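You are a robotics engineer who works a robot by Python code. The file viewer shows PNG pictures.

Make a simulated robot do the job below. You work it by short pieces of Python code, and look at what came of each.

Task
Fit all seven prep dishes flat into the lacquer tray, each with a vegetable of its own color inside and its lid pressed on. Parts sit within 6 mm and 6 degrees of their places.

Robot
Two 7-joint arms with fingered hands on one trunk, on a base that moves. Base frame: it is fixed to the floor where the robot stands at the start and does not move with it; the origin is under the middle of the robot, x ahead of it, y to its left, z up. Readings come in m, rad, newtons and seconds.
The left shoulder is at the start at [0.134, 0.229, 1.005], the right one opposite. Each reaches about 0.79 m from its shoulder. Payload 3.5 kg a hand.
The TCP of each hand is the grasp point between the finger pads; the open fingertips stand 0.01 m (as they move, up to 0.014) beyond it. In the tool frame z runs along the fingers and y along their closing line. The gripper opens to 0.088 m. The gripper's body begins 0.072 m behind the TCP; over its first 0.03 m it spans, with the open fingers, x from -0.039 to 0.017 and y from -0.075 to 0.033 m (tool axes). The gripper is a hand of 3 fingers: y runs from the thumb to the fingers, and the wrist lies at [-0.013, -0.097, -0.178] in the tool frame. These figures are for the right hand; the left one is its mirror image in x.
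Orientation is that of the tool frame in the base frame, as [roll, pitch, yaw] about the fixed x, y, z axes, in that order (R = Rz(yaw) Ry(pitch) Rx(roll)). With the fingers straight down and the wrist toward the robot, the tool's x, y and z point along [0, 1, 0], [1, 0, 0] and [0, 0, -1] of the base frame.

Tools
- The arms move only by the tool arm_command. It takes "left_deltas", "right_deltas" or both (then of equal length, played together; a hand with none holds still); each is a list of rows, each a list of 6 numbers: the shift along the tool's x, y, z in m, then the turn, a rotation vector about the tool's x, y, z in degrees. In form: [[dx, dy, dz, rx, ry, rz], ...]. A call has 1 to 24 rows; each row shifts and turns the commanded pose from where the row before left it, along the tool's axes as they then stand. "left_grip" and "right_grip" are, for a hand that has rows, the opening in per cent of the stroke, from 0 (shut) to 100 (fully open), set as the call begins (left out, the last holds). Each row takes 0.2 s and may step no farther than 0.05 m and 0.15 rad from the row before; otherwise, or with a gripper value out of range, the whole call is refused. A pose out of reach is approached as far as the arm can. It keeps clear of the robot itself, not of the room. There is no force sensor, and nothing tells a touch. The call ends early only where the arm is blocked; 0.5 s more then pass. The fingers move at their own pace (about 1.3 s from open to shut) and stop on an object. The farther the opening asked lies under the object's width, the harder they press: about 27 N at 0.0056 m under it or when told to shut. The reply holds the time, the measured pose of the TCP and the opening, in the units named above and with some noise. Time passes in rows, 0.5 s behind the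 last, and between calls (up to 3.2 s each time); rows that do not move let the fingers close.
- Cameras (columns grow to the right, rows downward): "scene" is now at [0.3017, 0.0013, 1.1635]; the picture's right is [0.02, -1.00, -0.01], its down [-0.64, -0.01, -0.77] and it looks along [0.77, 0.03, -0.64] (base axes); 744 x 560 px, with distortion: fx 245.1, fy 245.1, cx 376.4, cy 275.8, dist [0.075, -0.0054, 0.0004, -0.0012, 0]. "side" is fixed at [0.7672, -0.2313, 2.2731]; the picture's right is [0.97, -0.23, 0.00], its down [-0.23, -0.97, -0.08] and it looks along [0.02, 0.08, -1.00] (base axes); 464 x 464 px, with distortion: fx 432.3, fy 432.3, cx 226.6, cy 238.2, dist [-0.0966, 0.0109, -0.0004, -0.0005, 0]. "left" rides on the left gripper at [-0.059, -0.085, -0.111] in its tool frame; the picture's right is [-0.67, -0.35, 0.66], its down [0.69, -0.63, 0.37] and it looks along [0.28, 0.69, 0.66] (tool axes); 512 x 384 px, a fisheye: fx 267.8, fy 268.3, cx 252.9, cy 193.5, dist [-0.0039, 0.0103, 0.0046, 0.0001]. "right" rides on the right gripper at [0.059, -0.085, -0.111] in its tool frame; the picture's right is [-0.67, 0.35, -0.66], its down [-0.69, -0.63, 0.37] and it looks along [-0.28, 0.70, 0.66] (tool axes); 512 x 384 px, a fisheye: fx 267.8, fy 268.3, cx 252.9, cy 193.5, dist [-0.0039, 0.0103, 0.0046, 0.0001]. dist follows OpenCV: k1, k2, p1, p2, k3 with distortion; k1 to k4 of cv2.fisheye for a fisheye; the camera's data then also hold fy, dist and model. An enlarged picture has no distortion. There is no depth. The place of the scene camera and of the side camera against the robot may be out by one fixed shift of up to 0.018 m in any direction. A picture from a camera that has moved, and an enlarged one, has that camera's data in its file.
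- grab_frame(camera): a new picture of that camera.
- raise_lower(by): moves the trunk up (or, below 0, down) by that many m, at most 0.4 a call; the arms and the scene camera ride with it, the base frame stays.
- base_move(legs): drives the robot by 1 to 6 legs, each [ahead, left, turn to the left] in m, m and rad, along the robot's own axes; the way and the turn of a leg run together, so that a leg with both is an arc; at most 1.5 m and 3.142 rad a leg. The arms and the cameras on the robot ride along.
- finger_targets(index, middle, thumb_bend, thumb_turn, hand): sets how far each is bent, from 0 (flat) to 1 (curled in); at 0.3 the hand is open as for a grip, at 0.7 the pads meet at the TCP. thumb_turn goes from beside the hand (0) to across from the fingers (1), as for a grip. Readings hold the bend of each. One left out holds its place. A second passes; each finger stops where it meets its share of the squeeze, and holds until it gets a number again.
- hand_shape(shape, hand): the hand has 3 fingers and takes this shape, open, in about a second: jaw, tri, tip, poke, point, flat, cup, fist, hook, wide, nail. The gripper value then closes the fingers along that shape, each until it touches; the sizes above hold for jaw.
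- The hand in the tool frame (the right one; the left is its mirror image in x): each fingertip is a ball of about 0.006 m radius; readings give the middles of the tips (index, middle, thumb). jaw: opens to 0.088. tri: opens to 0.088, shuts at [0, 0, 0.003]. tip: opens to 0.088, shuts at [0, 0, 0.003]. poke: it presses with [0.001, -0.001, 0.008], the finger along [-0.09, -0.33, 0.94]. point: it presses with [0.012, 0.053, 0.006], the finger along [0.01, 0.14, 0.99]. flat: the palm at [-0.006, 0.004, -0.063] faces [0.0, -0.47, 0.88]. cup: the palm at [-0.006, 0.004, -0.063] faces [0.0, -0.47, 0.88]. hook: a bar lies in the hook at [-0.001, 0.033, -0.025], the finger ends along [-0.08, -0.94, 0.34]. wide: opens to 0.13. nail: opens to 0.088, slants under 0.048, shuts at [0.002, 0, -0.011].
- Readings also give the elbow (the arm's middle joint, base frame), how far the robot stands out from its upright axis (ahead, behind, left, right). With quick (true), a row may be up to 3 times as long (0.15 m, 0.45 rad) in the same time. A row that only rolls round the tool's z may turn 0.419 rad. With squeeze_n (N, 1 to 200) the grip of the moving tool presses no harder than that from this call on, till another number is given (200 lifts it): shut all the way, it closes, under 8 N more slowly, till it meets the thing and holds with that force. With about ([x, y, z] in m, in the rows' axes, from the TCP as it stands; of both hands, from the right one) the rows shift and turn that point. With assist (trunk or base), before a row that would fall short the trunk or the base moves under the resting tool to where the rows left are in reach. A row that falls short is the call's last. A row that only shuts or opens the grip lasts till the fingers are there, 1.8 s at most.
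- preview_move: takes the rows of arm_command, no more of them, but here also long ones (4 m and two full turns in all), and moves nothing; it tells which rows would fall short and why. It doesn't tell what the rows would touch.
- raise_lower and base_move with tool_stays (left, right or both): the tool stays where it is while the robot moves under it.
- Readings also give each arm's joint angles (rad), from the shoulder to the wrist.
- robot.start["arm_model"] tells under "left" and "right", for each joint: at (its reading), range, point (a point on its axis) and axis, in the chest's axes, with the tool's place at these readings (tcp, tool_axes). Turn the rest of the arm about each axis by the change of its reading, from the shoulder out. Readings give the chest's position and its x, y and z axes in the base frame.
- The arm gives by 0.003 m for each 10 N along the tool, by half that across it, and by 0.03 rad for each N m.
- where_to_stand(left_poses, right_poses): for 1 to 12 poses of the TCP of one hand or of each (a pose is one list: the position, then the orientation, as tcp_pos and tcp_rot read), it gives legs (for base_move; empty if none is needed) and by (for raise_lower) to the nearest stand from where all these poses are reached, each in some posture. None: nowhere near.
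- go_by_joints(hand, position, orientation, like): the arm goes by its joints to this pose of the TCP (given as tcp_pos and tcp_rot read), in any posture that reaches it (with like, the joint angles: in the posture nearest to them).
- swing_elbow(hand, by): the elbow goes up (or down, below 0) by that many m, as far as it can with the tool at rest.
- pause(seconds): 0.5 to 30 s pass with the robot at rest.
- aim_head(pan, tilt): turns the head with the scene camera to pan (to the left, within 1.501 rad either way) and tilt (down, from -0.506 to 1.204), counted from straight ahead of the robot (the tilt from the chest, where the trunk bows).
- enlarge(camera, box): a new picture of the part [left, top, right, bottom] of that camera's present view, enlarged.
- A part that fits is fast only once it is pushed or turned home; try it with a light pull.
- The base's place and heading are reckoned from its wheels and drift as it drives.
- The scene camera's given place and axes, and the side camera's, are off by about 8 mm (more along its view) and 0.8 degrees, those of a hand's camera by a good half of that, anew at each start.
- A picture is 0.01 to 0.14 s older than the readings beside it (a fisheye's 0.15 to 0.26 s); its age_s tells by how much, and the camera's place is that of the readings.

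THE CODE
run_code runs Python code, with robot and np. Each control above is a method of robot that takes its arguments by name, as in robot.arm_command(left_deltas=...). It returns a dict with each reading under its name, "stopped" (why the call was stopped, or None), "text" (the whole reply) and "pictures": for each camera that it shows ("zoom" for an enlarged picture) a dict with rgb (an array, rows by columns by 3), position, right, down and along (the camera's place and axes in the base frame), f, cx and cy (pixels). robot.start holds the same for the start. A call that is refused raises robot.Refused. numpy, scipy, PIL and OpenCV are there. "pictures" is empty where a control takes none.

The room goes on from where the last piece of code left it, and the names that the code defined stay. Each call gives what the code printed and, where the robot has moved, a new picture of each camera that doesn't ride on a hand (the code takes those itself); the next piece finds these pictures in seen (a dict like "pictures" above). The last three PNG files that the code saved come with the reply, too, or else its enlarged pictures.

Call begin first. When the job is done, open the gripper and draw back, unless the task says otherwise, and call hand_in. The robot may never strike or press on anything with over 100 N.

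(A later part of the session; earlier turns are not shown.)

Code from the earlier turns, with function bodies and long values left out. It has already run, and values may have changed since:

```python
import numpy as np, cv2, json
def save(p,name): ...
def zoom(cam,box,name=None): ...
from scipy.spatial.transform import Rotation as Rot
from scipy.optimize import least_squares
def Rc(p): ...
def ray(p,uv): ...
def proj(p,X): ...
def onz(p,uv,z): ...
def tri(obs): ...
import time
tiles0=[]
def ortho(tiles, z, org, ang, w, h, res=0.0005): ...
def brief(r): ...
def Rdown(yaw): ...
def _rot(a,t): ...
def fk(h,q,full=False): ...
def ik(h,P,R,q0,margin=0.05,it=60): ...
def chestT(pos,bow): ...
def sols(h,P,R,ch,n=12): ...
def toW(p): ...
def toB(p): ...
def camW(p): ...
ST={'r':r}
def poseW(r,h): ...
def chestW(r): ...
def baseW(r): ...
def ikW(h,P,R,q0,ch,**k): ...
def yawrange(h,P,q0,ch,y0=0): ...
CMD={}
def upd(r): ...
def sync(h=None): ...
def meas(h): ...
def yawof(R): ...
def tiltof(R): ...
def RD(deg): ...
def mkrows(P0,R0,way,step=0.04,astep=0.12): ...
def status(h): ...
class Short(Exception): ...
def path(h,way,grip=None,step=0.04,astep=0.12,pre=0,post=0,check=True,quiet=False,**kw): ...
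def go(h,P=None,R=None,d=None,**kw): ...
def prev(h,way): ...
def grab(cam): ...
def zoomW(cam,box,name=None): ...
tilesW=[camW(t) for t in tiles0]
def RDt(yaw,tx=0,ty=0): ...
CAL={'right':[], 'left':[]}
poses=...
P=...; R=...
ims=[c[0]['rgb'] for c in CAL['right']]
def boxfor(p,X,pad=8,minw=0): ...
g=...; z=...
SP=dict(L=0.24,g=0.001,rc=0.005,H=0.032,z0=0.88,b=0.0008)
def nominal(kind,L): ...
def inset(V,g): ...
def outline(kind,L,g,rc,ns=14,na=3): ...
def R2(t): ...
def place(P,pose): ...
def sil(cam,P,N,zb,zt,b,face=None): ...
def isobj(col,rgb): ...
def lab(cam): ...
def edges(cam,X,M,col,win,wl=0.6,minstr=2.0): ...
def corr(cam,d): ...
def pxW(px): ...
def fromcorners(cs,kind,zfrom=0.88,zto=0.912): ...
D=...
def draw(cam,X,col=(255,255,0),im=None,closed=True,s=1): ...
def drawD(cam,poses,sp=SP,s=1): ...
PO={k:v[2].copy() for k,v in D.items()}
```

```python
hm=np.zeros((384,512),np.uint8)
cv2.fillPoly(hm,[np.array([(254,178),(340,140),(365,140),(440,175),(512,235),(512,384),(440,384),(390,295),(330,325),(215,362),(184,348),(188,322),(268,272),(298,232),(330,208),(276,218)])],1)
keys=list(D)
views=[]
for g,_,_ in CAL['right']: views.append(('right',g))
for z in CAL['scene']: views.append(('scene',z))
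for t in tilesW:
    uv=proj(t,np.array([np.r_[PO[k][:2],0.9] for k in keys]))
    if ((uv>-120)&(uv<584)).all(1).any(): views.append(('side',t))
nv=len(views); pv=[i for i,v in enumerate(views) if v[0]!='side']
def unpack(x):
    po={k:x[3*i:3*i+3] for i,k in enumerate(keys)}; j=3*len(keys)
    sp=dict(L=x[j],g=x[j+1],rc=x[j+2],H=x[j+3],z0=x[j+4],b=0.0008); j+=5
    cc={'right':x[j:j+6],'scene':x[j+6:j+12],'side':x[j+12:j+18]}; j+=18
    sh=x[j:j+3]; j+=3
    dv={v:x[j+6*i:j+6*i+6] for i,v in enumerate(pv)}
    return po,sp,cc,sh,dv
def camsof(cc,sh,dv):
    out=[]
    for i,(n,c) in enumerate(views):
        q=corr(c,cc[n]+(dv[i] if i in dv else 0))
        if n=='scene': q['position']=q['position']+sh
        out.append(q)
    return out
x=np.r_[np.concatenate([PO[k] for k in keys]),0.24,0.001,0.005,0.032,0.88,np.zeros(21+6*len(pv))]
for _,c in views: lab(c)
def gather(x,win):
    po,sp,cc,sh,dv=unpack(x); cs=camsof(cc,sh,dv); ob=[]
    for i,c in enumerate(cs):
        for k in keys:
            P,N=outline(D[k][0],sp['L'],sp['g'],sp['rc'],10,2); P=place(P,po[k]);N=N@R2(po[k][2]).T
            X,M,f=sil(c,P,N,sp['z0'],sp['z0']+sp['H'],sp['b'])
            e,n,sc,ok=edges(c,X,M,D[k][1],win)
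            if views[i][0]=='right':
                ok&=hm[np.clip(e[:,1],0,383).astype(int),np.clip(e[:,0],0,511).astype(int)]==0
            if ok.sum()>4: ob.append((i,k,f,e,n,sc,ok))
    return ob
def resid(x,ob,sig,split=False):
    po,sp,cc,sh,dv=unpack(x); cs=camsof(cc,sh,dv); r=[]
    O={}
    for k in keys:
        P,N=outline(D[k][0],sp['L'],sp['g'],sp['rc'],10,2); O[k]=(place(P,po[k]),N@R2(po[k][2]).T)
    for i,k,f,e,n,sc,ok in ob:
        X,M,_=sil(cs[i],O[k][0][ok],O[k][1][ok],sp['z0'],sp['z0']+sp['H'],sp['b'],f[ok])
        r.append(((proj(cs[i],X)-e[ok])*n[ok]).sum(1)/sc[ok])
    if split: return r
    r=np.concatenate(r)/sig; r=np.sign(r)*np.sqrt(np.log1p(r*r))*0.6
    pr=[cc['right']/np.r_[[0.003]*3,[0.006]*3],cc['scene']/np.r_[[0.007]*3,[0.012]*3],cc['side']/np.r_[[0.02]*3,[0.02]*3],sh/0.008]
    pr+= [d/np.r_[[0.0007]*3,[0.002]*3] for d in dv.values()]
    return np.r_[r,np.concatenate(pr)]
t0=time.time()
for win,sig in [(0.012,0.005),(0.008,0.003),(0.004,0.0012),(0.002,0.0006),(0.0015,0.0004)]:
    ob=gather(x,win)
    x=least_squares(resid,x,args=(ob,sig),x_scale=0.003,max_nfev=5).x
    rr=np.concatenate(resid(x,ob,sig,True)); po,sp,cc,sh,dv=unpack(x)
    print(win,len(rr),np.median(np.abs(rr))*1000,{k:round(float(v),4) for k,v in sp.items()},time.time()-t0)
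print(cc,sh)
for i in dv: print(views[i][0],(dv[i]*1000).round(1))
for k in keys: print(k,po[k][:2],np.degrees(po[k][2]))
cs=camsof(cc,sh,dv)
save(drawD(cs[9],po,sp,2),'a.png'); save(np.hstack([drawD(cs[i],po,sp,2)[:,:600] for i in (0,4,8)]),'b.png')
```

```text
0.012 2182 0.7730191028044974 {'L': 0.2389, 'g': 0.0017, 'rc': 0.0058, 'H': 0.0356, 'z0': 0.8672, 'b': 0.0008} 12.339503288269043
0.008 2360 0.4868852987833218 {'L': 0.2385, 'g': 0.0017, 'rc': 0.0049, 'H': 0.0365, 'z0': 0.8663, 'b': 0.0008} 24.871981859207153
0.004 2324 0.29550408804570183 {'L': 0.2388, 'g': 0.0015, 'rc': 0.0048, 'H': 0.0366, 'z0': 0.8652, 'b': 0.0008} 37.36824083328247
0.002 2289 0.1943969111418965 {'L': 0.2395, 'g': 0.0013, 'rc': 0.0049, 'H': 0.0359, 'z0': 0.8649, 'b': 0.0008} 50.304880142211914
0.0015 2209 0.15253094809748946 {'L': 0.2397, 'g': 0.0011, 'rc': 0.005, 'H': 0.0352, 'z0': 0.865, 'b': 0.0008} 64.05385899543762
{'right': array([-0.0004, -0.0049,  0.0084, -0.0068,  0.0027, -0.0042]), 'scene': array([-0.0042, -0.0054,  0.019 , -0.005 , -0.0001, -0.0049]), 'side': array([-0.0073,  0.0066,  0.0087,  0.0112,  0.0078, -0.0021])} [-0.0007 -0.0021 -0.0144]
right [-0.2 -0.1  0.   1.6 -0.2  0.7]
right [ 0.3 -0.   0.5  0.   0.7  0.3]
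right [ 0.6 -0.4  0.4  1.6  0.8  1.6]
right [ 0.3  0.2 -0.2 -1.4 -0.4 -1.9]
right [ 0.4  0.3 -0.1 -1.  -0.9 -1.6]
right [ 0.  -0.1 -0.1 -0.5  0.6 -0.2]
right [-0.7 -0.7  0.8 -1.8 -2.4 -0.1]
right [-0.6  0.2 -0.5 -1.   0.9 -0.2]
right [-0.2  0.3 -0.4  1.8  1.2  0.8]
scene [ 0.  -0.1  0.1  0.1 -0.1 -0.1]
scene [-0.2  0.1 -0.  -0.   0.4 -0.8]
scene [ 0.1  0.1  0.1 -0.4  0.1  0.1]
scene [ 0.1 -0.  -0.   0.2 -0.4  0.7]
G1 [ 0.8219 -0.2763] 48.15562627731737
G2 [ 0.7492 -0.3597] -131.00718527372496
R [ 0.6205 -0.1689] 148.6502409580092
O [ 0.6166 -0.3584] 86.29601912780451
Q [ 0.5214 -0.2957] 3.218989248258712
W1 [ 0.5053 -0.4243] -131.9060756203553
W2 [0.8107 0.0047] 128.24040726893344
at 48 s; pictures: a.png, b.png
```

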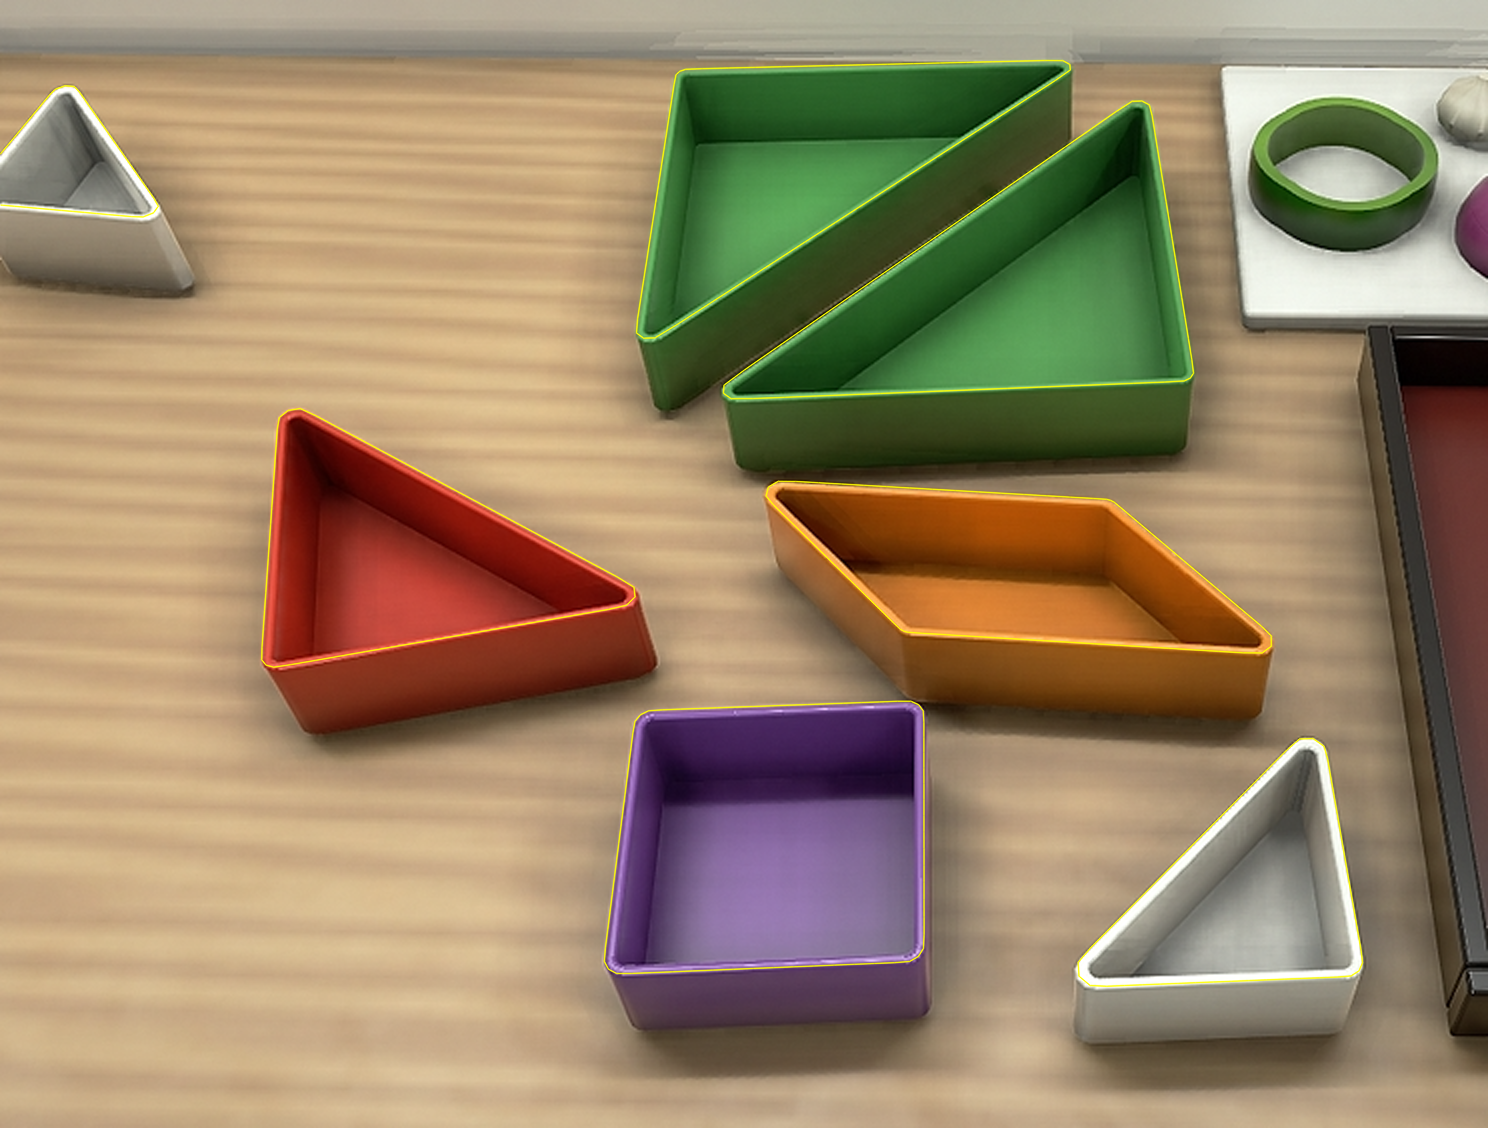

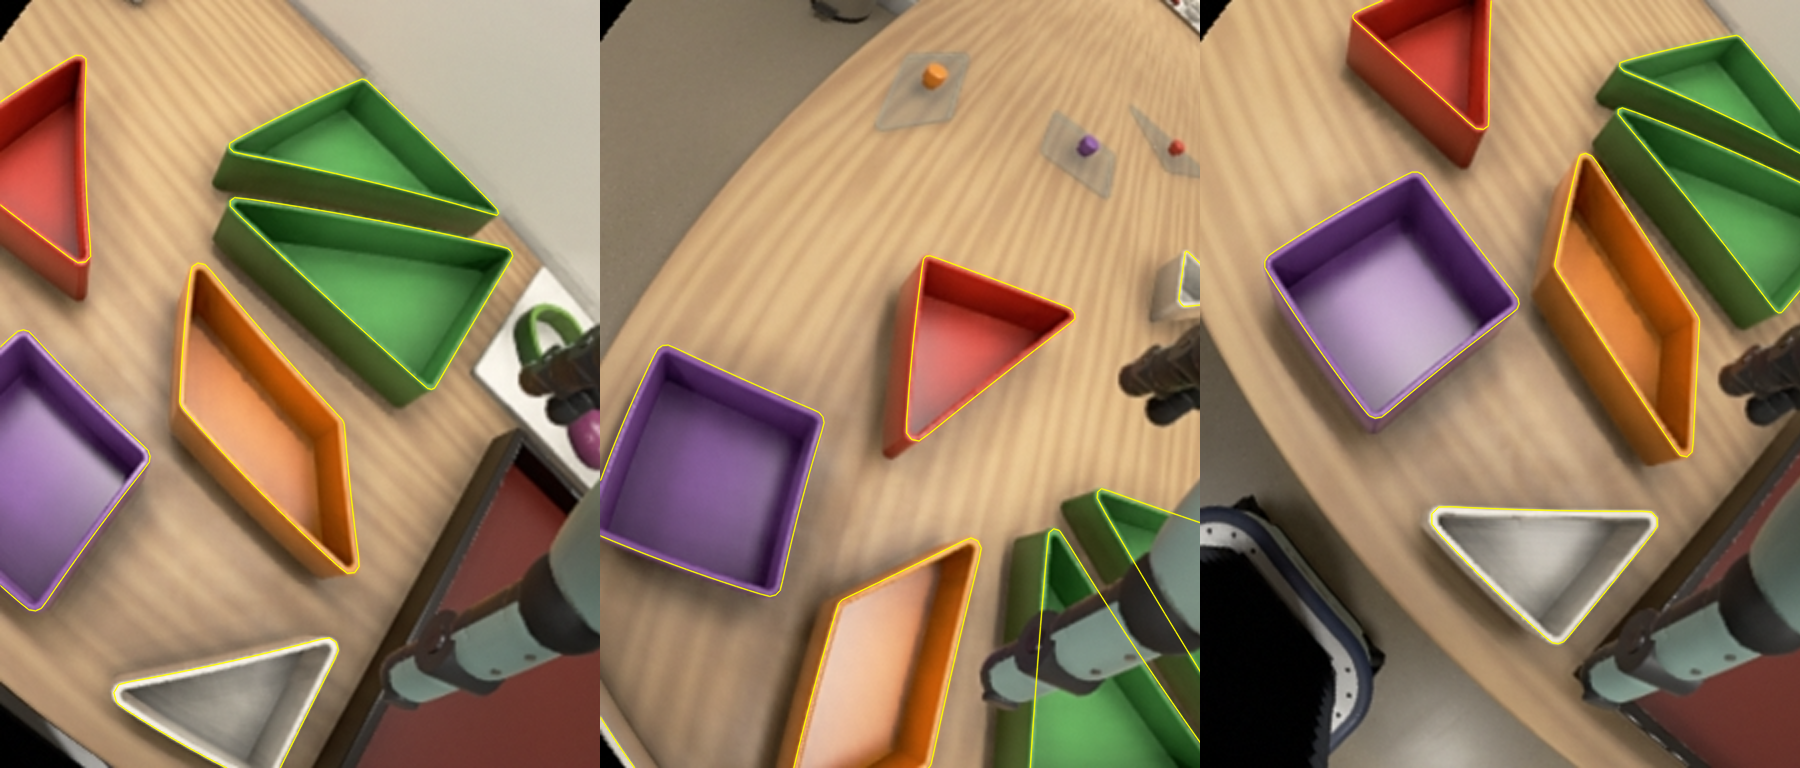

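```python
for win,sig in [(0.0015,0.0004),(0.0012,0.0003)]:
    ob=gather(x,win)
    x=least_squares(resid,x,args=(ob,sig),x_scale=0.003,max_nfev=10).x
    rr=np.concatenate(resid(x,ob,sig,True)); po,sp,cc,sh,dv=unpack(x)
    print(win,len(rr),np.median(np.abs(rr))*1000,{k:round(float(v),4) for k,v in sp.items()})
print(cc,sh)
CC={k:v.copy() for k,v in cc.items()}; SH=sh.copy(); SP=dict(sp); PO={k:v.copy() for k,v in po.items()}
def fix(cam,name):
    q=corr(cam,CC[name]); q['name']=name
    if name=='scene': q['position']=q['position']+SH
    return q
def G(name): return fix(grab(name),name)
def Z(name,X,pad=8,minw=0,g=None):
    g=g or G(name)
    return fix(zoomW(name,boxfor(g,X,pad,minw)),name)
def ball(cam,c,r):
    d=c-cam['position'];d/=np.linalg.norm(d);a=np.cross(d,[0.3,0.2,1]);a/=np.linalg.norm(a);b=np.cross(d,a)
    t=np.linspace(0,2*np.pi,40)[:,None]; return c+r*(np.cos(t)*a+np.sin(t)*b)
# the camera's given mount on the tool
RCT=Rot.from_matrix([c[2].T@Rc(c[0]) for c in CAL['right']]).mean().as_matrix()
PCT=np.mean([c[2].T@(c[0]['position']-c[1]) for c in CAL['right']],0); print(RCT,PCT)
PCT=np.array([0.059,-0.085,-0.111])
def toolfromcam(raw):
    R=Rc(raw)@RCT.T; U,_,Vt=np.linalg.svd(R);R=U@Vt
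    return raw['position']-R@PCT,R
def tipsview(name=None):
    raw=grab('right'); P,R=toolfromcam(raw); tips=np.array(ST['r']['right_fingertips'])@R.T+P
    z=Z('right',tips,30,80); im=None
    for t in tips: im=draw(z,ball(z,t,0.006),im=im)
    g=G('scene'); z2=Z('scene',tips,20,80,g); im2=None
    for t in tips: im2=draw(z2,ball(z2,t,0.006),im=im2)
    h=max(im.shape[0],im2.shape[0])
    out=np.hstack([np.pad(i,((0,h-i.shape[0]),(0,0),(0,0))) for i in (im,im2)])
    if name: save(out,name)
    return out
go('right',[0.62,-0.58,0.98],0)
tipsview('a.png')
go('right',grip=20,post=6)
print(ST['r']['right_fingertips'])
tipsview('b.png')
```

```text
0.0015 2197 0.15544099178912074 {'L': 0.2403, 'g': 0.001, 'rc': 0.005, 'H': 0.0352, 'z0': 0.8643, 'b': 0.0008}
0.0012 2173 0.13825491347266558 {'L': 0.2407, 'g': 0.001, 'rc': 0.0051, 'H': 0.0351, 'z0': 0.8639, 'b': 0.0008}
{'right': array([-0.0002, -0.0046,  0.0086, -0.0068,  0.0019, -0.0037]), 'scene': array([-0.0042, -0.0057,  0.0198, -0.0058,  0.0002, -0.0046]), 'side': array([-0.0069,  0.0068,  0.0042,  0.0114,  0.0081, -0.0017])} [-0.0021 -0.0024 -0.013 ]
[[-0.6697 -0.6855 -0.2856]
 [ 0.3486 -0.6298  0.6941]
 [-0.6557  0.3653  0.6607]] [ 0.0601 -0.0841 -0.1104]
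right t=50.3 P=[ 0.6206 -0.5784  0.982 ] yaw=0.1 tilt=0.1 err=[0.6 1.6 2. ] w=0.0877 q=[ 1.34  1.25 -1.09  2.08  1.45 -1.55  1.68] elb=[ 0.37 -0.84  1.17]
right t=53.9 P=[ 0.6186 -0.58    0.9832] yaw=0.2 tilt=0.1 err=[-1.4 -0.   3.2] w=0.0164 q=[ 1.34  1.25 -1.09  2.09  1.45 -1.55  1.68] elb=[ 0.37 -0.84  1.17]
[[0.0043, 0.0138, 0.004], [-0.0088, 0.0159, 0.0032], [-0.0001, -0.0168, 0.0032]]
at 54 s; pictures: scene, side, a.png, b.png
```

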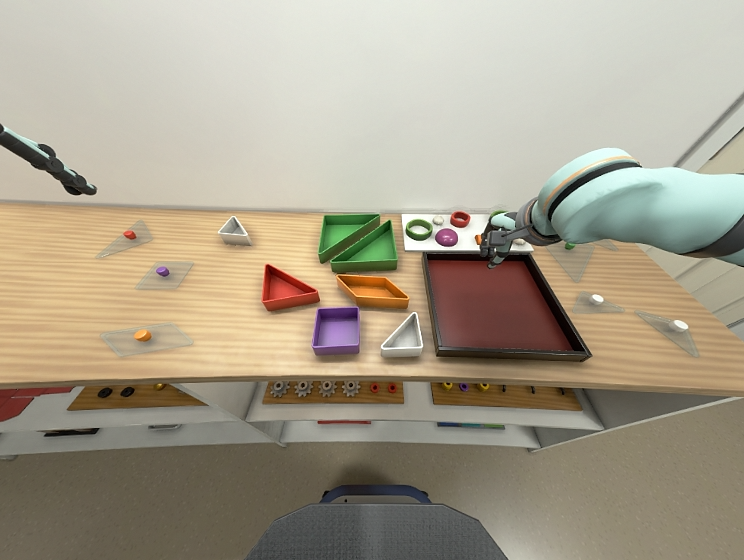

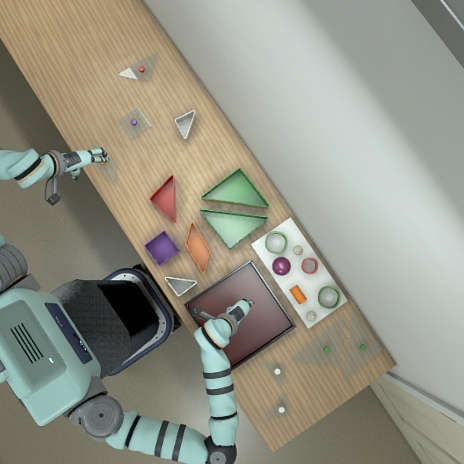

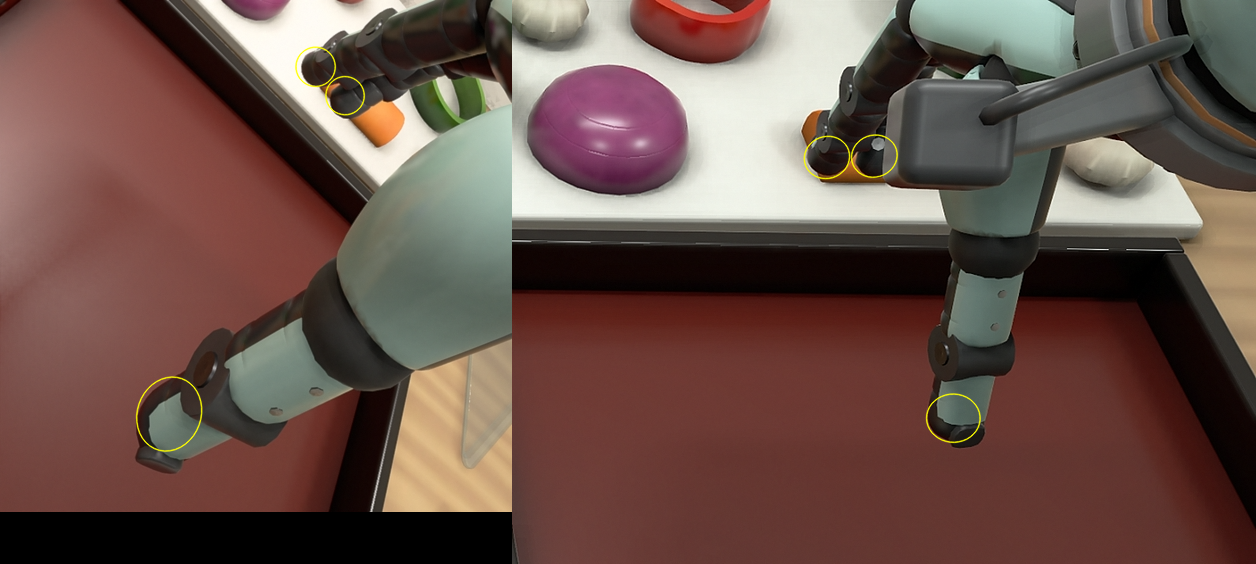

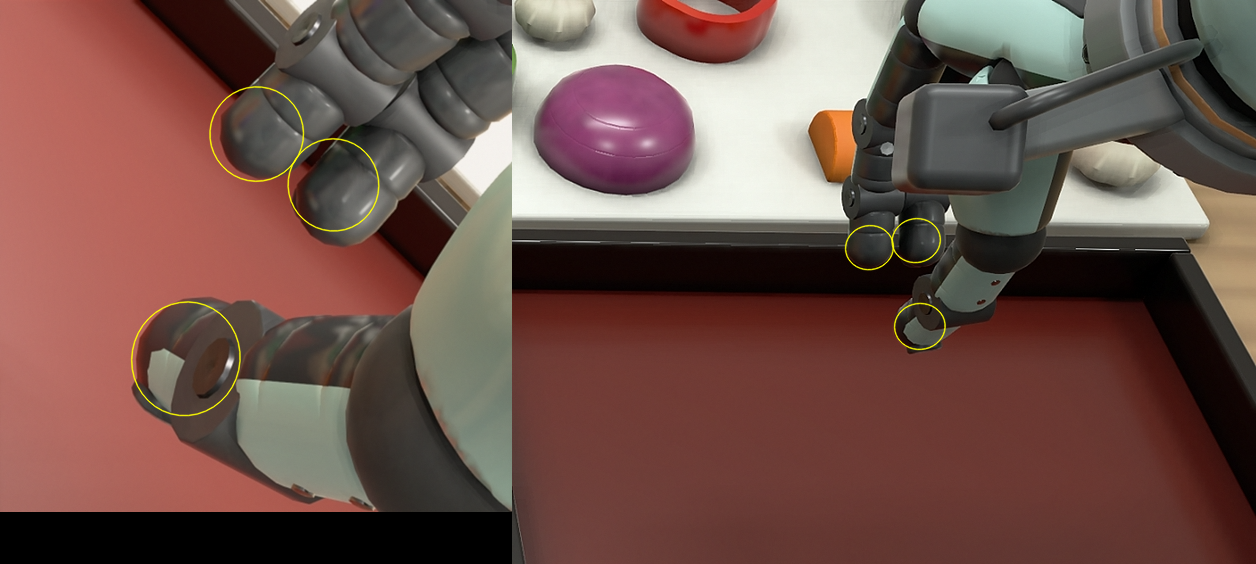

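```python
tilesC=[fix(t,'side') for t in tilesW]
Z0=SP['z0']
def orthoW(tiles,z,c,w,h,res,grid=None):
    o=ortho(tiles,z,c,0.0,w,h,res)
    if grid:
        for gx in np.arange(np.ceil((c[0]-h/2)/grid)*grid,c[0]+h/2,grid):
            y=int(round((c[0]-gx)/res+o.shape[0]/2)); cv2.line(o,(0,y),(12,y),(255,0,0),1); cv2.putText(o,'%.2f'%gx,(14,y+4),0,0.4,(255,0,0),1)
        for gy in np.arange(np.ceil((c[1]-w/2)/grid)*grid,c[1]+w/2,grid):
            xx=int(round((c[1]-gy)/res+o.shape[1]/2)); cv2.line(o,(xx,0),(xx,12),(255,0,0),1); cv2.putText(o,'%.2f'%gy,(xx-18,24),0,0.4,(255,0,0),1)
    return o
o=orthoW(tilesC,Z0+0.02,(0.70,-0.70),0.6,0.5,0.0005,0.05); save(o,'a.png')
go('right',[0.60,-0.80,0.95],-10,grip=60)
z=Z('right',[[0.55,-0.76,Z0],[0.65,-0.76,Z0],[0.55,-0.88,Z0],[0.65,-0.88,Z0]]); save(z,'b.png')
save(G('right'),'c.png')
```

```text
right t=56.0 P=[ 0.6002 -0.798   0.9504] yaw=-10.1 tilt=0.3 err=[0.2 2.  0.4] w=0.0533 q=[ 0.99  1.73 -1.03  1.95  1.41 -0.98  1.2 ] elb=[ 0.25 -0.9   1.2 ]
at 56 s; pictures: scene, side, a.png, b.png, c.png
```

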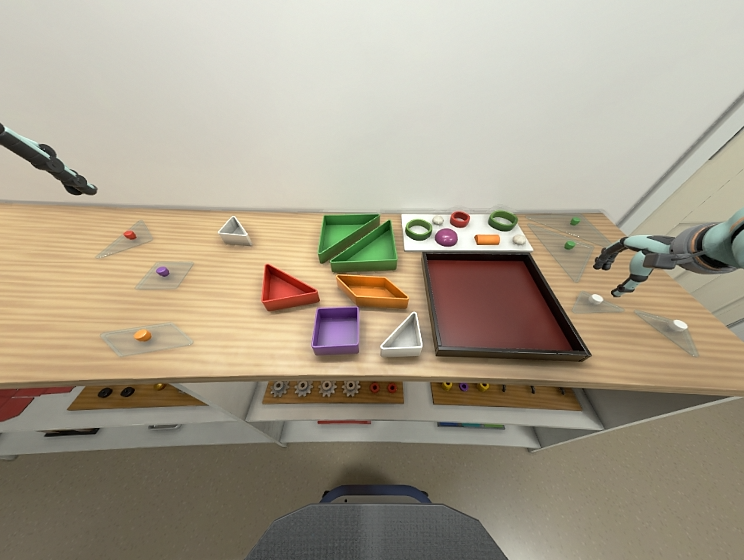

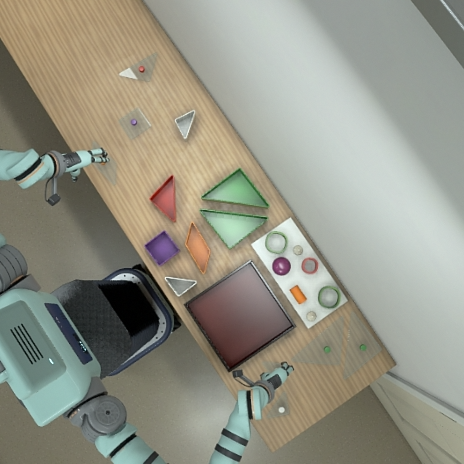

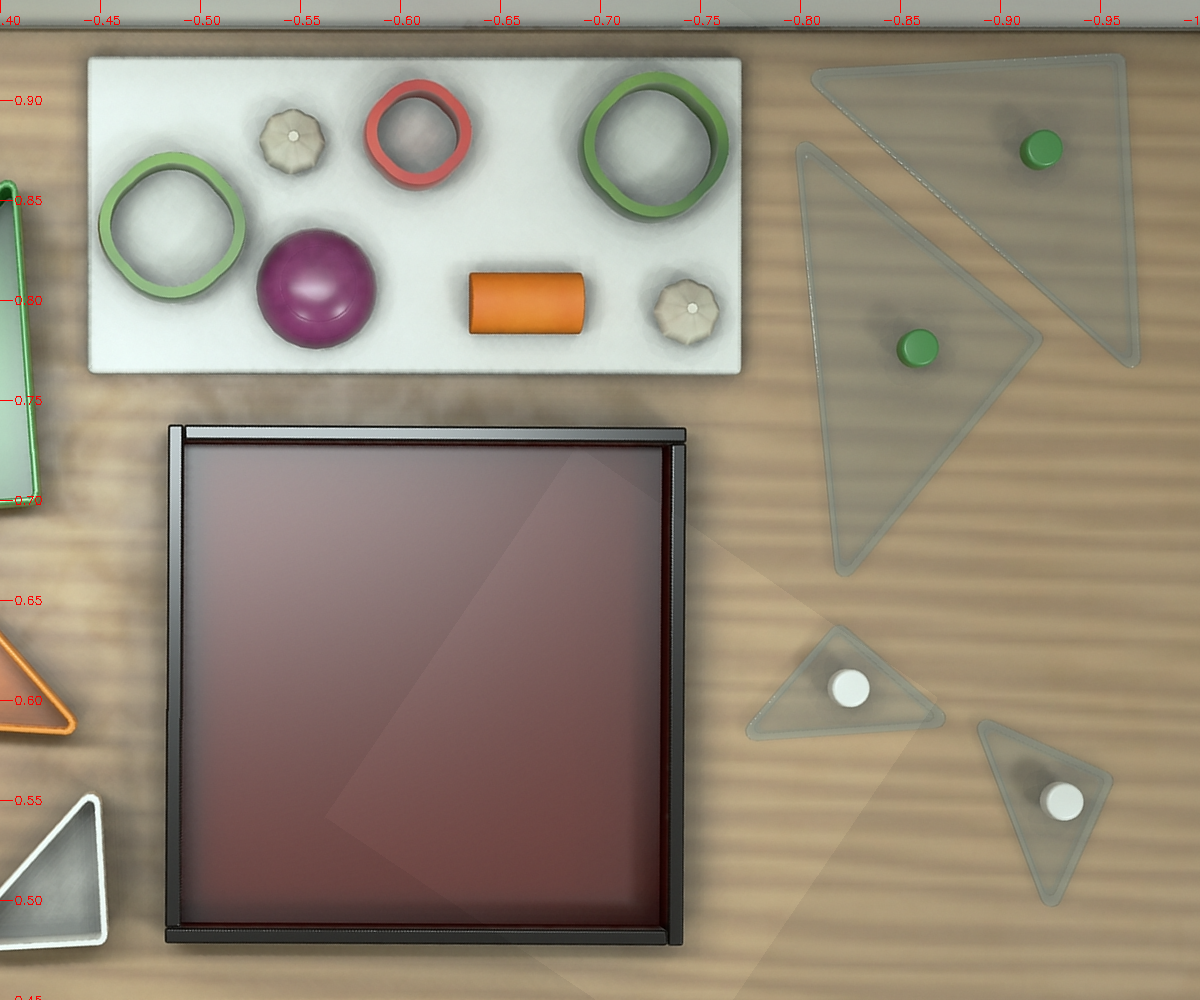

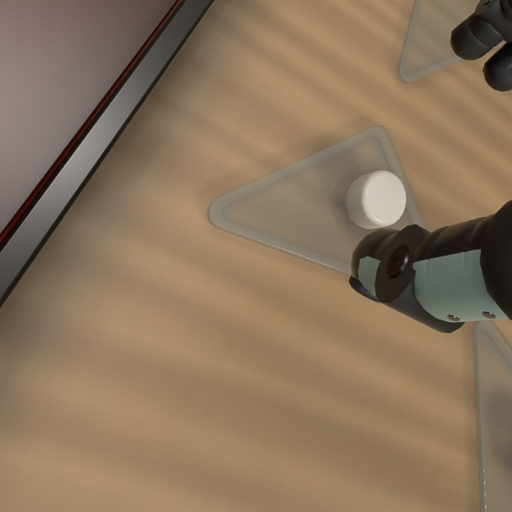

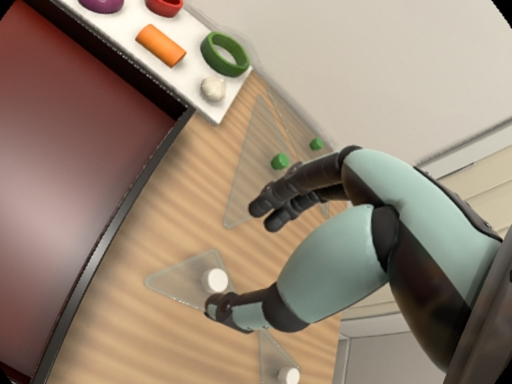

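```python
za=fix(zoomW('right',[245,125,335,192]),'right')
zb=fix(zoomW('right',[140,240,250,320]),'right')
zc=Z('scene',[[0.776,-0.86,Z0],[0.876,-0.92,Z0+0.03],[0.66,-0.82,Z0]],8)
zd=Z('scene',[[0.776,0.245,Z0],[0.776,0.245,Z0+0.03]],8,124)
save(np.hstack([za['rgb'],zb['rgb']]),'a.png'); save(zc,'b.png'); save(zd,'c.png')
```

```text
at 56 s; pictures: a.png, b.png, c.png
```

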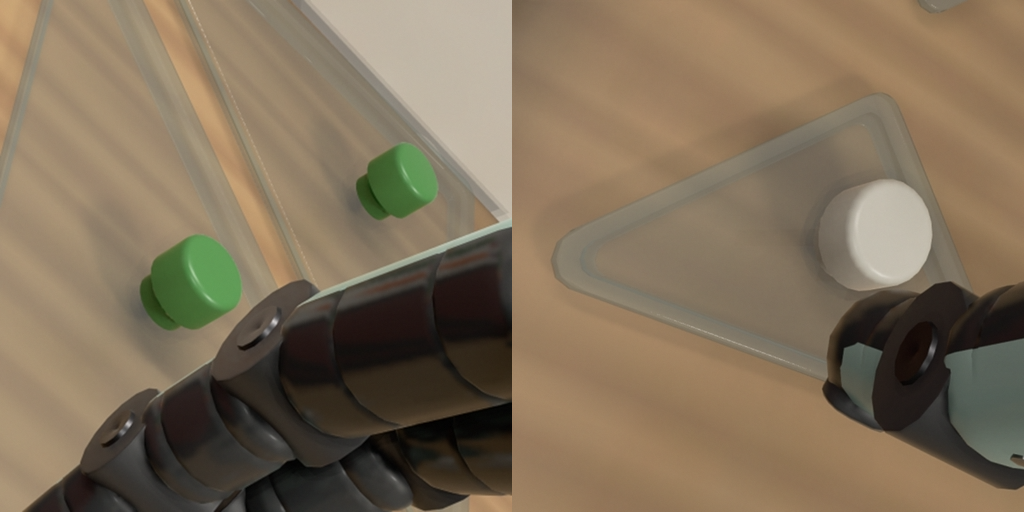

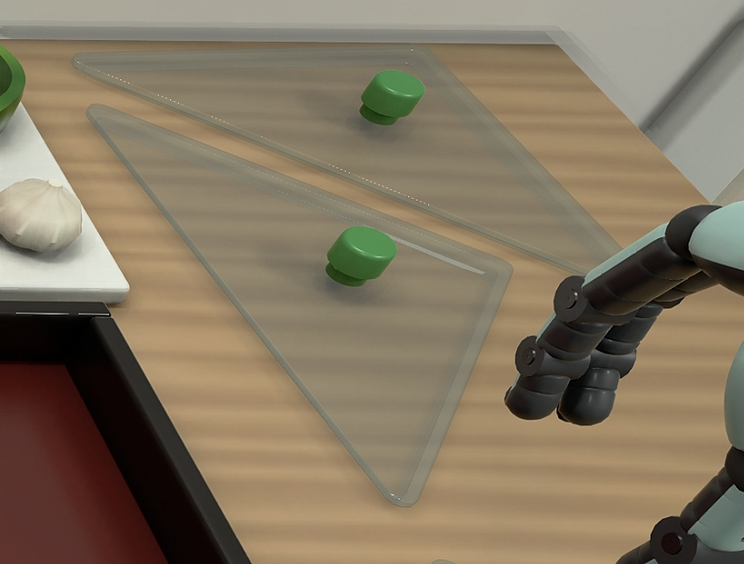

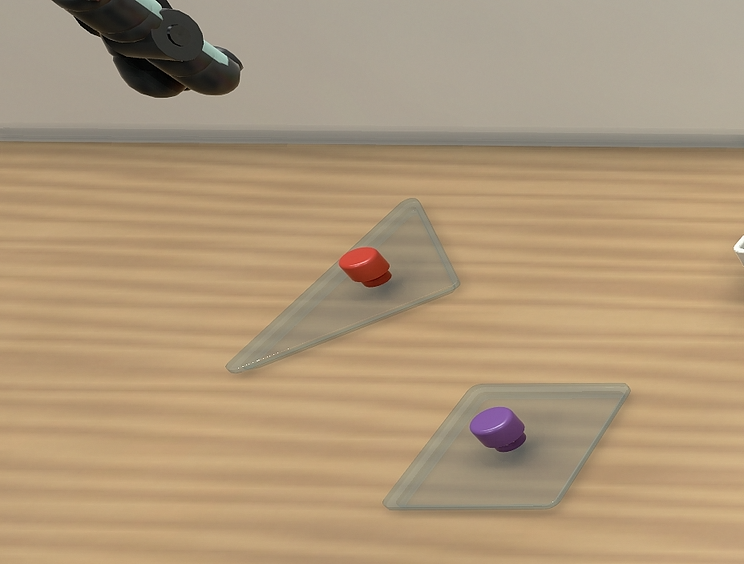

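```python
def circ(c,r,n=32):
    a=np.arange(n)*2*np.pi/n; N=np.c_[np.cos(a),np.sin(a)]; return np.array(c[:2])+r*N,N
def poly(kind,pose,g=None,rc=None,L=None,ns=14,na=3):
    P,N=outline(kind,L or SP['L'],SP['g'] if g is None else g,rc or SP['rc'],ns,na); return place(P,pose),N@R2(pose[2]).T
def fitp(cams,model,x0,wins=(0.005,0.003,0.0015,0.001),prior=None,verbose=True,mask=None):
    x=np.array(x0,float); x00=x.copy()
    for win in wins:
        ob=[]; parts=model(x)
        for ci,c in enumerate(cams):
            for j,pt in enumerate(parts):
                X,M,f=sil(c,pt['P'],pt['N'],pt['zb'],pt['zt'],pt.get('b',0.0008),pt.get('face'))
                e,n,sc,ok=edges(c,X,M,pt.get('col'),win,pt.get('wl',0.6),pt.get('minstr',2.0))
                if pt.get('only')=='top': ok&=~f
                if pt.get('only')=='bot': ok&=f
                if mask is not None: ok&=mask(c,X,j)
                if ok.sum()>3: ob.append((c,j,f,e,n,sc,ok))
        def res(x,split=False):
            parts=model(x);r=[]
            for c,j,f,e,n,sc,ok in ob:
                pt=parts[j]; X,M,_=sil(c,pt['P'][ok],pt['N'][ok],pt['zb'],pt['zt'],pt.get('b',0.0008),f[ok])
                r.append(((proj(c,X)-e[ok])*n[ok]).sum(1)/sc[ok])
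            r=np.concatenate(r)
            if split: return r
            r=r/(win*0.3); r=np.sign(r)*np.sqrt(np.log1p(r*r))
            return np.r_[r,(x-x00)/(prior if prior is not None else 1.0)]
        x=least_squares(res,x,x_scale=0.002,max_nfev=15).x
    r=res(x,True); ST['ob']=ob; ST['fitq']=(len(r),np.median(np.abs(r))*1000)
    if verbose: print('  fit n=%d med=%.2fmm'%ST['fitq'])
    return x
def drawp(c,parts,s=1,im=None,top=True):
    if im is None: im=cv2.resize(c['rgb'],None,fx=s,fy=s,interpolation=cv2.INTER_CUBIC) if s!=1 else c['rgb'].copy()
    for pt in parts:
        X,M,f=sil(c,pt['P'],pt['N'],pt['zb'],pt['zt'],pt.get('b',0.0008),pt.get('face'))
        for u in (proj(c,X)+0.5)*s-0.5:
            if np.abs(u).max()<5000: cv2.circle(im,tuple(np.round(u*16).astype(int)),14,(255,255,0) if pt.get('col') else (0,255,255),-1,cv2.LINE_AA,4)
    return im
def hcat(ims):
    h=max(i.shape[0] for i in ims); return np.hstack([np.pad(i,((0,h-i.shape[0]),(0,0),(0,0))) for i in ims])
def vcat(ims):
    w=max(i.shape[1] for i in ims); return np.vstack([np.pad(i,((0,0),(0,w-i.shape[1]),(0,0))) for i in ims])
def near(tiles,p,m=100):
    return [t for t in tiles if ((proj(t,p)>-m)&(proj(t,p)<464+m)).all()]
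zr=Z('right',[[0.66,-0.82,Z0],[0.88,-0.80,Z0],[0.78,-0.92,Z0]],8)
def lidm(x,kind='L',col='green'):
    P,N=poly(kind,x[:3],g=x[3]); k=place(np.array([[x[5],0]]),x[:3])[0]
    Pk,Nk=circ(k,x[6])
    return [dict(P=P,N=N,zb=Z0+x[4]-0.002,zt=Z0+x[4],b=0.0008,wl=0.3,minstr=1.0),dict(P=Pk,N=Nk,zb=Z0+x[7],zt=Z0+x[8],b=0.0015,col=col)]
cams=near(tilesC,[0.776,-0.85,Z0])+[za,zc,zr]
xl=fitp(cams,lidm,[0.773,-0.848,np.radians(-86),0.001,0.005,0.009,0.009,0.013,0.023])
print(xl,np.degrees(xl[2]))
save(hcat([drawp(c,lidm(xl)) for c in (za,zc,zr)]),'a.png')
zs=Z('scene',[[0.57,-0.77,Z0],[0.65,-0.88,Z0+0.03],[0.57,-0.88,Z0]],8)
cams=near(tilesC,[0.6,-0.82,Z0])+[zb,z,zs]
m=lambda x:lidm(x,'S','white')
xw=fitp(cams,m,[0.603,-0.822,np.radians(4),0.001,0.005,0.004,0.009,0.013,0.023])
print(xw,np.degrees(xw[2]))
save(hcat([drawp(c,m(xw)) for c in (zb,zs,cams[0])]),'b.png')
```

```text
fit n=253 med=0.20mm
[ 0.7757 -0.8504 -1.4762  0.001   0.0035  0.0098  0.0088  0.0061  0.0225] -84.57722935701447
  fit n=251 med=0.23mm
[ 0.6013 -0.8264  0.072   0.001   0.0016  0.0044  0.0097  0.0093  0.0197] 4.127642866450731
at 56 s; pictures: a.png, b.png
```

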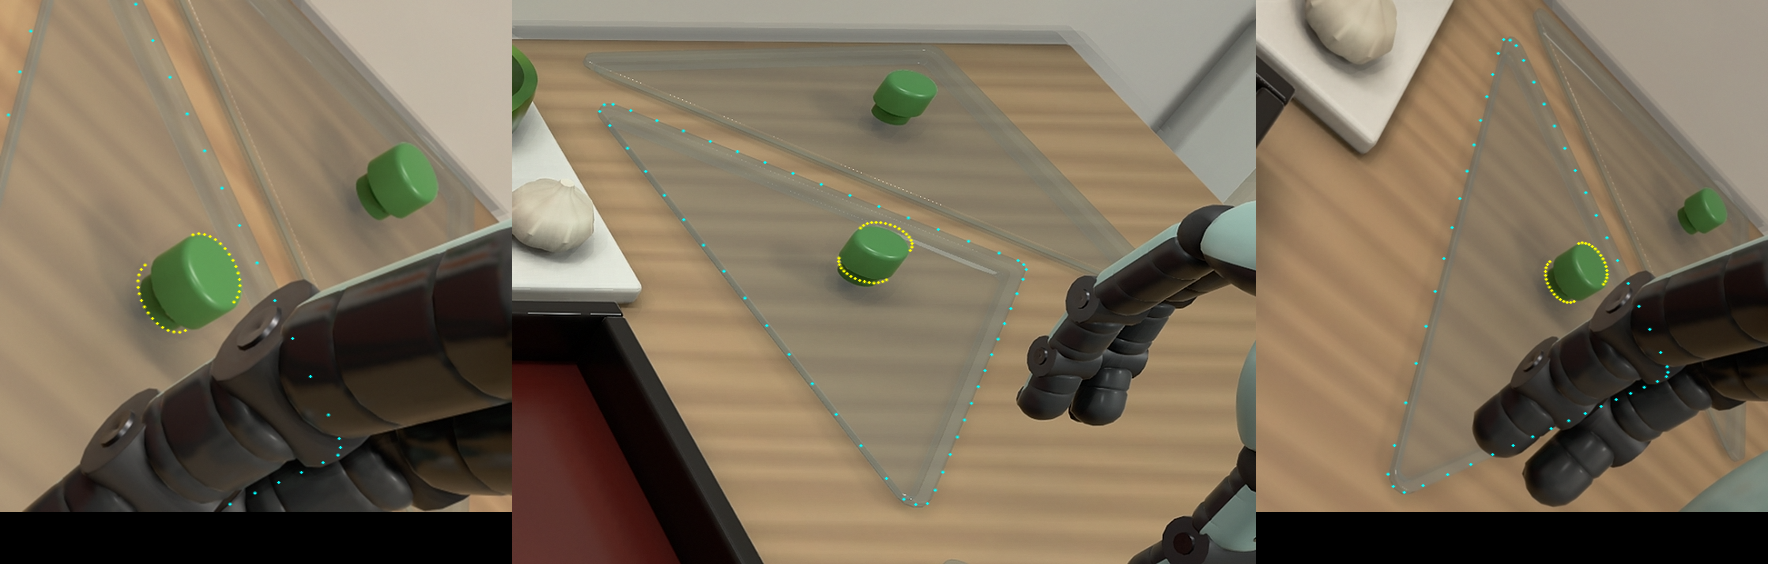

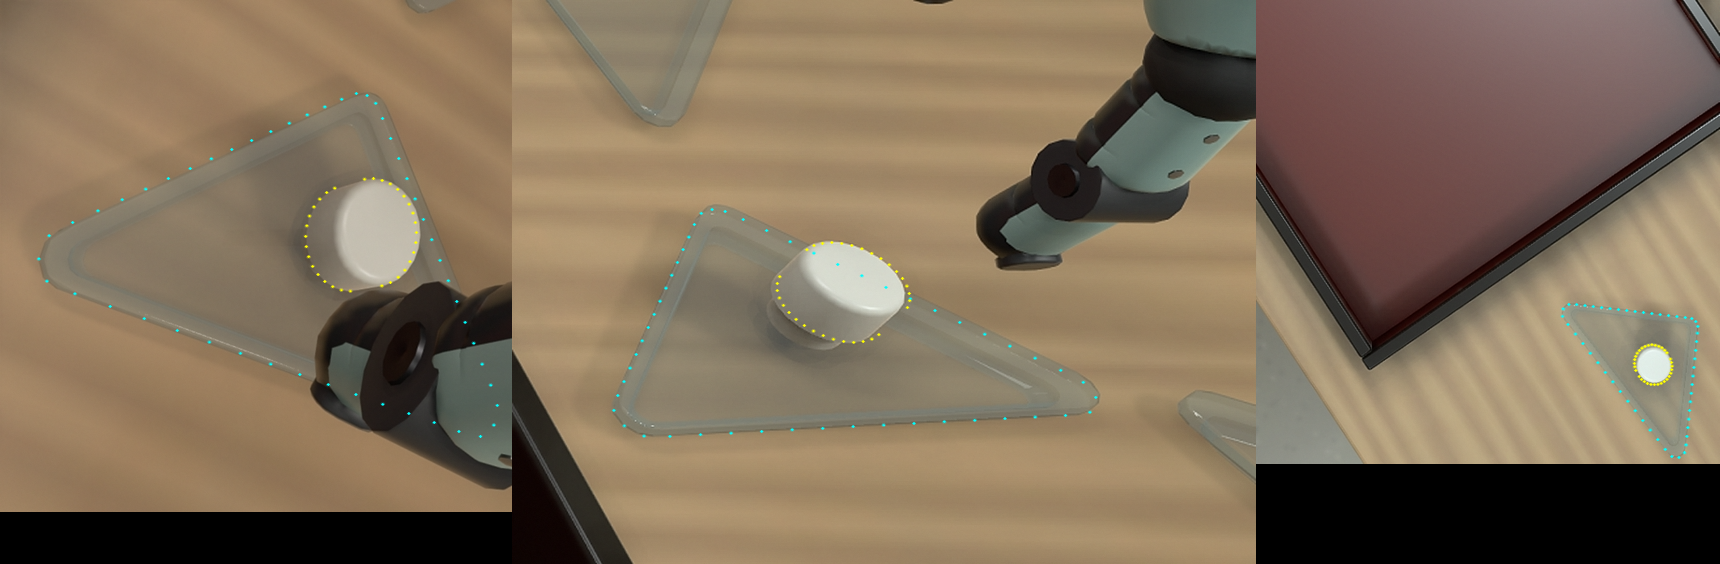

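```python
CAL2=[]
poses=[([0.60,-0.80,0.97],RDt(-10)),([0.68,-0.86,0.96],RDt(-15)),([0.58,-0.90,0.97],RDt(20)),([0.62,-0.88,1.0],RDt(65)),([0.58,-0.72,1.10],RDt(30)),([0.58,-0.62,1.14],RDt(0,10,0)),([0.60,-0.56,0.98],RDt(75)),([0.70,-0.46,0.95],RDt(20)),([0.56,-0.35,0.95],RDt(10)),([0.65,-0.25,0.96],RDt(30))]
print(prev('right',poses))
go('right',grip=100,post=5)
for P,R in poses:
    try: go('right',P,R)
    except Short: continue
    upd(robot.pause(seconds=0.5))
    g=grab('right'); Pm,Rm=meas('right'); CAL2.append((g,Pm,Rm))
ims=[c[0]['rgb'] for c in CAL2]
while len(ims)%4: ims.append(ims[0]*0)
save(np.vstack([np.hstack(ims[i:i+4]) for i in range(0,len(ims),4)]),'a.png')
go('right',[0.50,-0.72,1.15],0)
upd(robot.pause(seconds=0.5))
g=G('scene'); SC2=[]
for X in ([[0.47,-0.47,Z0],[0.47,-0.76,Z0],[0.75,-0.47,Z0+0.03],[0.75,-0.76,Z0+0.03]],[[0.47,-0.76,Z0],[0.47,-0.97,Z0],[0.93,-0.8,Z0+0.03],[0.93,-0.97,Z0+0.03]],[[0.76,-0.44,Z0],[0.76,-0.78,Z0],[0.93,-0.44,Z0+0.04],[0.93,-0.78,Z0+0.04]],[[0.48,0.3,Z0],[0.48,-0.05,Z0],[0.9,0.3,Z0],[0.9,-0.05,Z0+0.04]]):
    SC2.append(zoomW('scene',boxfor(g,X)))
save(hcat([SC2[0]['rgb'],SC2[2]['rgb']]),'b.png')
```

```text
every row is in reach
right fingertips at the last pose, as now bent (base frame): [[0.713, 0.025, 0.958], [0.724, 0.016, 0.959], [0.675, -0.029, 0.959]]
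right t=58.4 P=[ 0.6004 -0.7977  0.9504] yaw=-10.1 tilt=0.3 err=[0.4 2.3 0.4] w=0.0871 q=[ 0.99  1.73 -1.03  1.95  1.41 -0.98  1.2 ] elb=[ 0.25 -0.9   1.2 ]
right t=59.1 P=[ 0.6011 -0.7958  0.9724] yaw=-10.0 tilt=0.2 err=[1.1 4.2 2.4] w=0.0871 q=[ 1.02  1.75 -1.01  1.96  1.48 -1.03  1.18] elb=[ 0.24 -0.9   1.21]
right t=61.1 P=[ 0.6794 -0.8578  0.9626] yaw=-15.0 tilt=0.1 err=[-0.6  2.2  2.6] w=0.0871 q=[ 1.08  1.52 -1.    1.5   1.56 -1.06  0.95] elb=[ 0.3  -0.89  1.17]
right t=63.8 P=[ 0.578  -0.8991  0.9733] yaw=19.9 tilt=0.4 err=[-2.   0.9  3.3] w=0.0871 q=[ 0.73  1.85 -0.87  1.55  2.44 -0.82 -0.38] elb=[ 0.21 -0.9   1.22]
right t=66.2 P=[ 0.6201 -0.8789  1.0034] yaw=65.1 tilt=0.2 err=[0.1 1.1 3.4] w=0.0871 q=[ 1.06  1.42 -0.77  0.94  2.73 -1.83 -0.78] elb=[ 0.32 -0.88  1.16]
right t=68.4 P=[ 0.5784 -0.7153  1.1033] yaw=29.8 tilt=0.2 err=[-1.6  4.7  3.3] w=0.0871 q=[ 1.14  1.76 -0.73  1.92  2.21 -1.26  0.38] elb=[ 0.24 -0.9   1.23]
right t=70.4 P=[ 0.5792 -0.6179  1.1429] yaw=-0.1 tilt=10.2 err=[-0.8  2.1  2.9] w=0.0871 q=[ 1.66  1.41 -0.98  1.95  2.19 -1.93  1.58] elb=[ 0.35 -0.84  1.25]
right t=73.5 P=[ 0.5996 -0.5581  0.9827] yaw=74.8 tilt=0.1 err=[-0.4  1.9  2.7] w=0.0871 q=[ 1.05  1.12 -0.68  1.78  2.15 -1.46 -0.1 ] elb=[ 0.37 -0.84  1.1 ]
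right t=76.2 P=[ 0.6985 -0.4567  0.9531] yaw=19.9 tilt=0.1 err=[-1.5  3.3  3.1] w=0.0871 q=[ 1.3   0.76 -0.97  1.61  1.35 -1.45  1.16] elb=[ 0.44 -0.74  1.1 ]
right t=78.2 P=[ 0.5602 -0.3457  0.9536] yaw=10.1 tilt=0.1 err=[0.2 4.3 3.6] w=0.0871 q=[ 1.44  0.55 -1.17  1.97  1.41 -1.97  2.1 ] elb=[ 0.47 -0.66  1.11]
right t=80.0 P=[ 0.6499 -0.2472  0.9609] yaw=30.1 tilt=0.2 err=[-0.1  2.8  0.9] w=0.0871 q=[ 1.5   0.26 -1.06  1.34  1.29 -1.51  1.27] elb=[ 0.47 -0.58  1.11]
right t=84.3 P=[ 0.4996 -0.7206  1.152 ] yaw=-0.0 tilt=0.3 err=[-0.4 -0.6  2. ] w=0.0871 q=[ 1.19  2.06 -0.63  2.23  2.15 -1.38  1.11] elb=[ 0.16 -0.89  1.28]
at 85 s; pictures: scene, side, b.png
```

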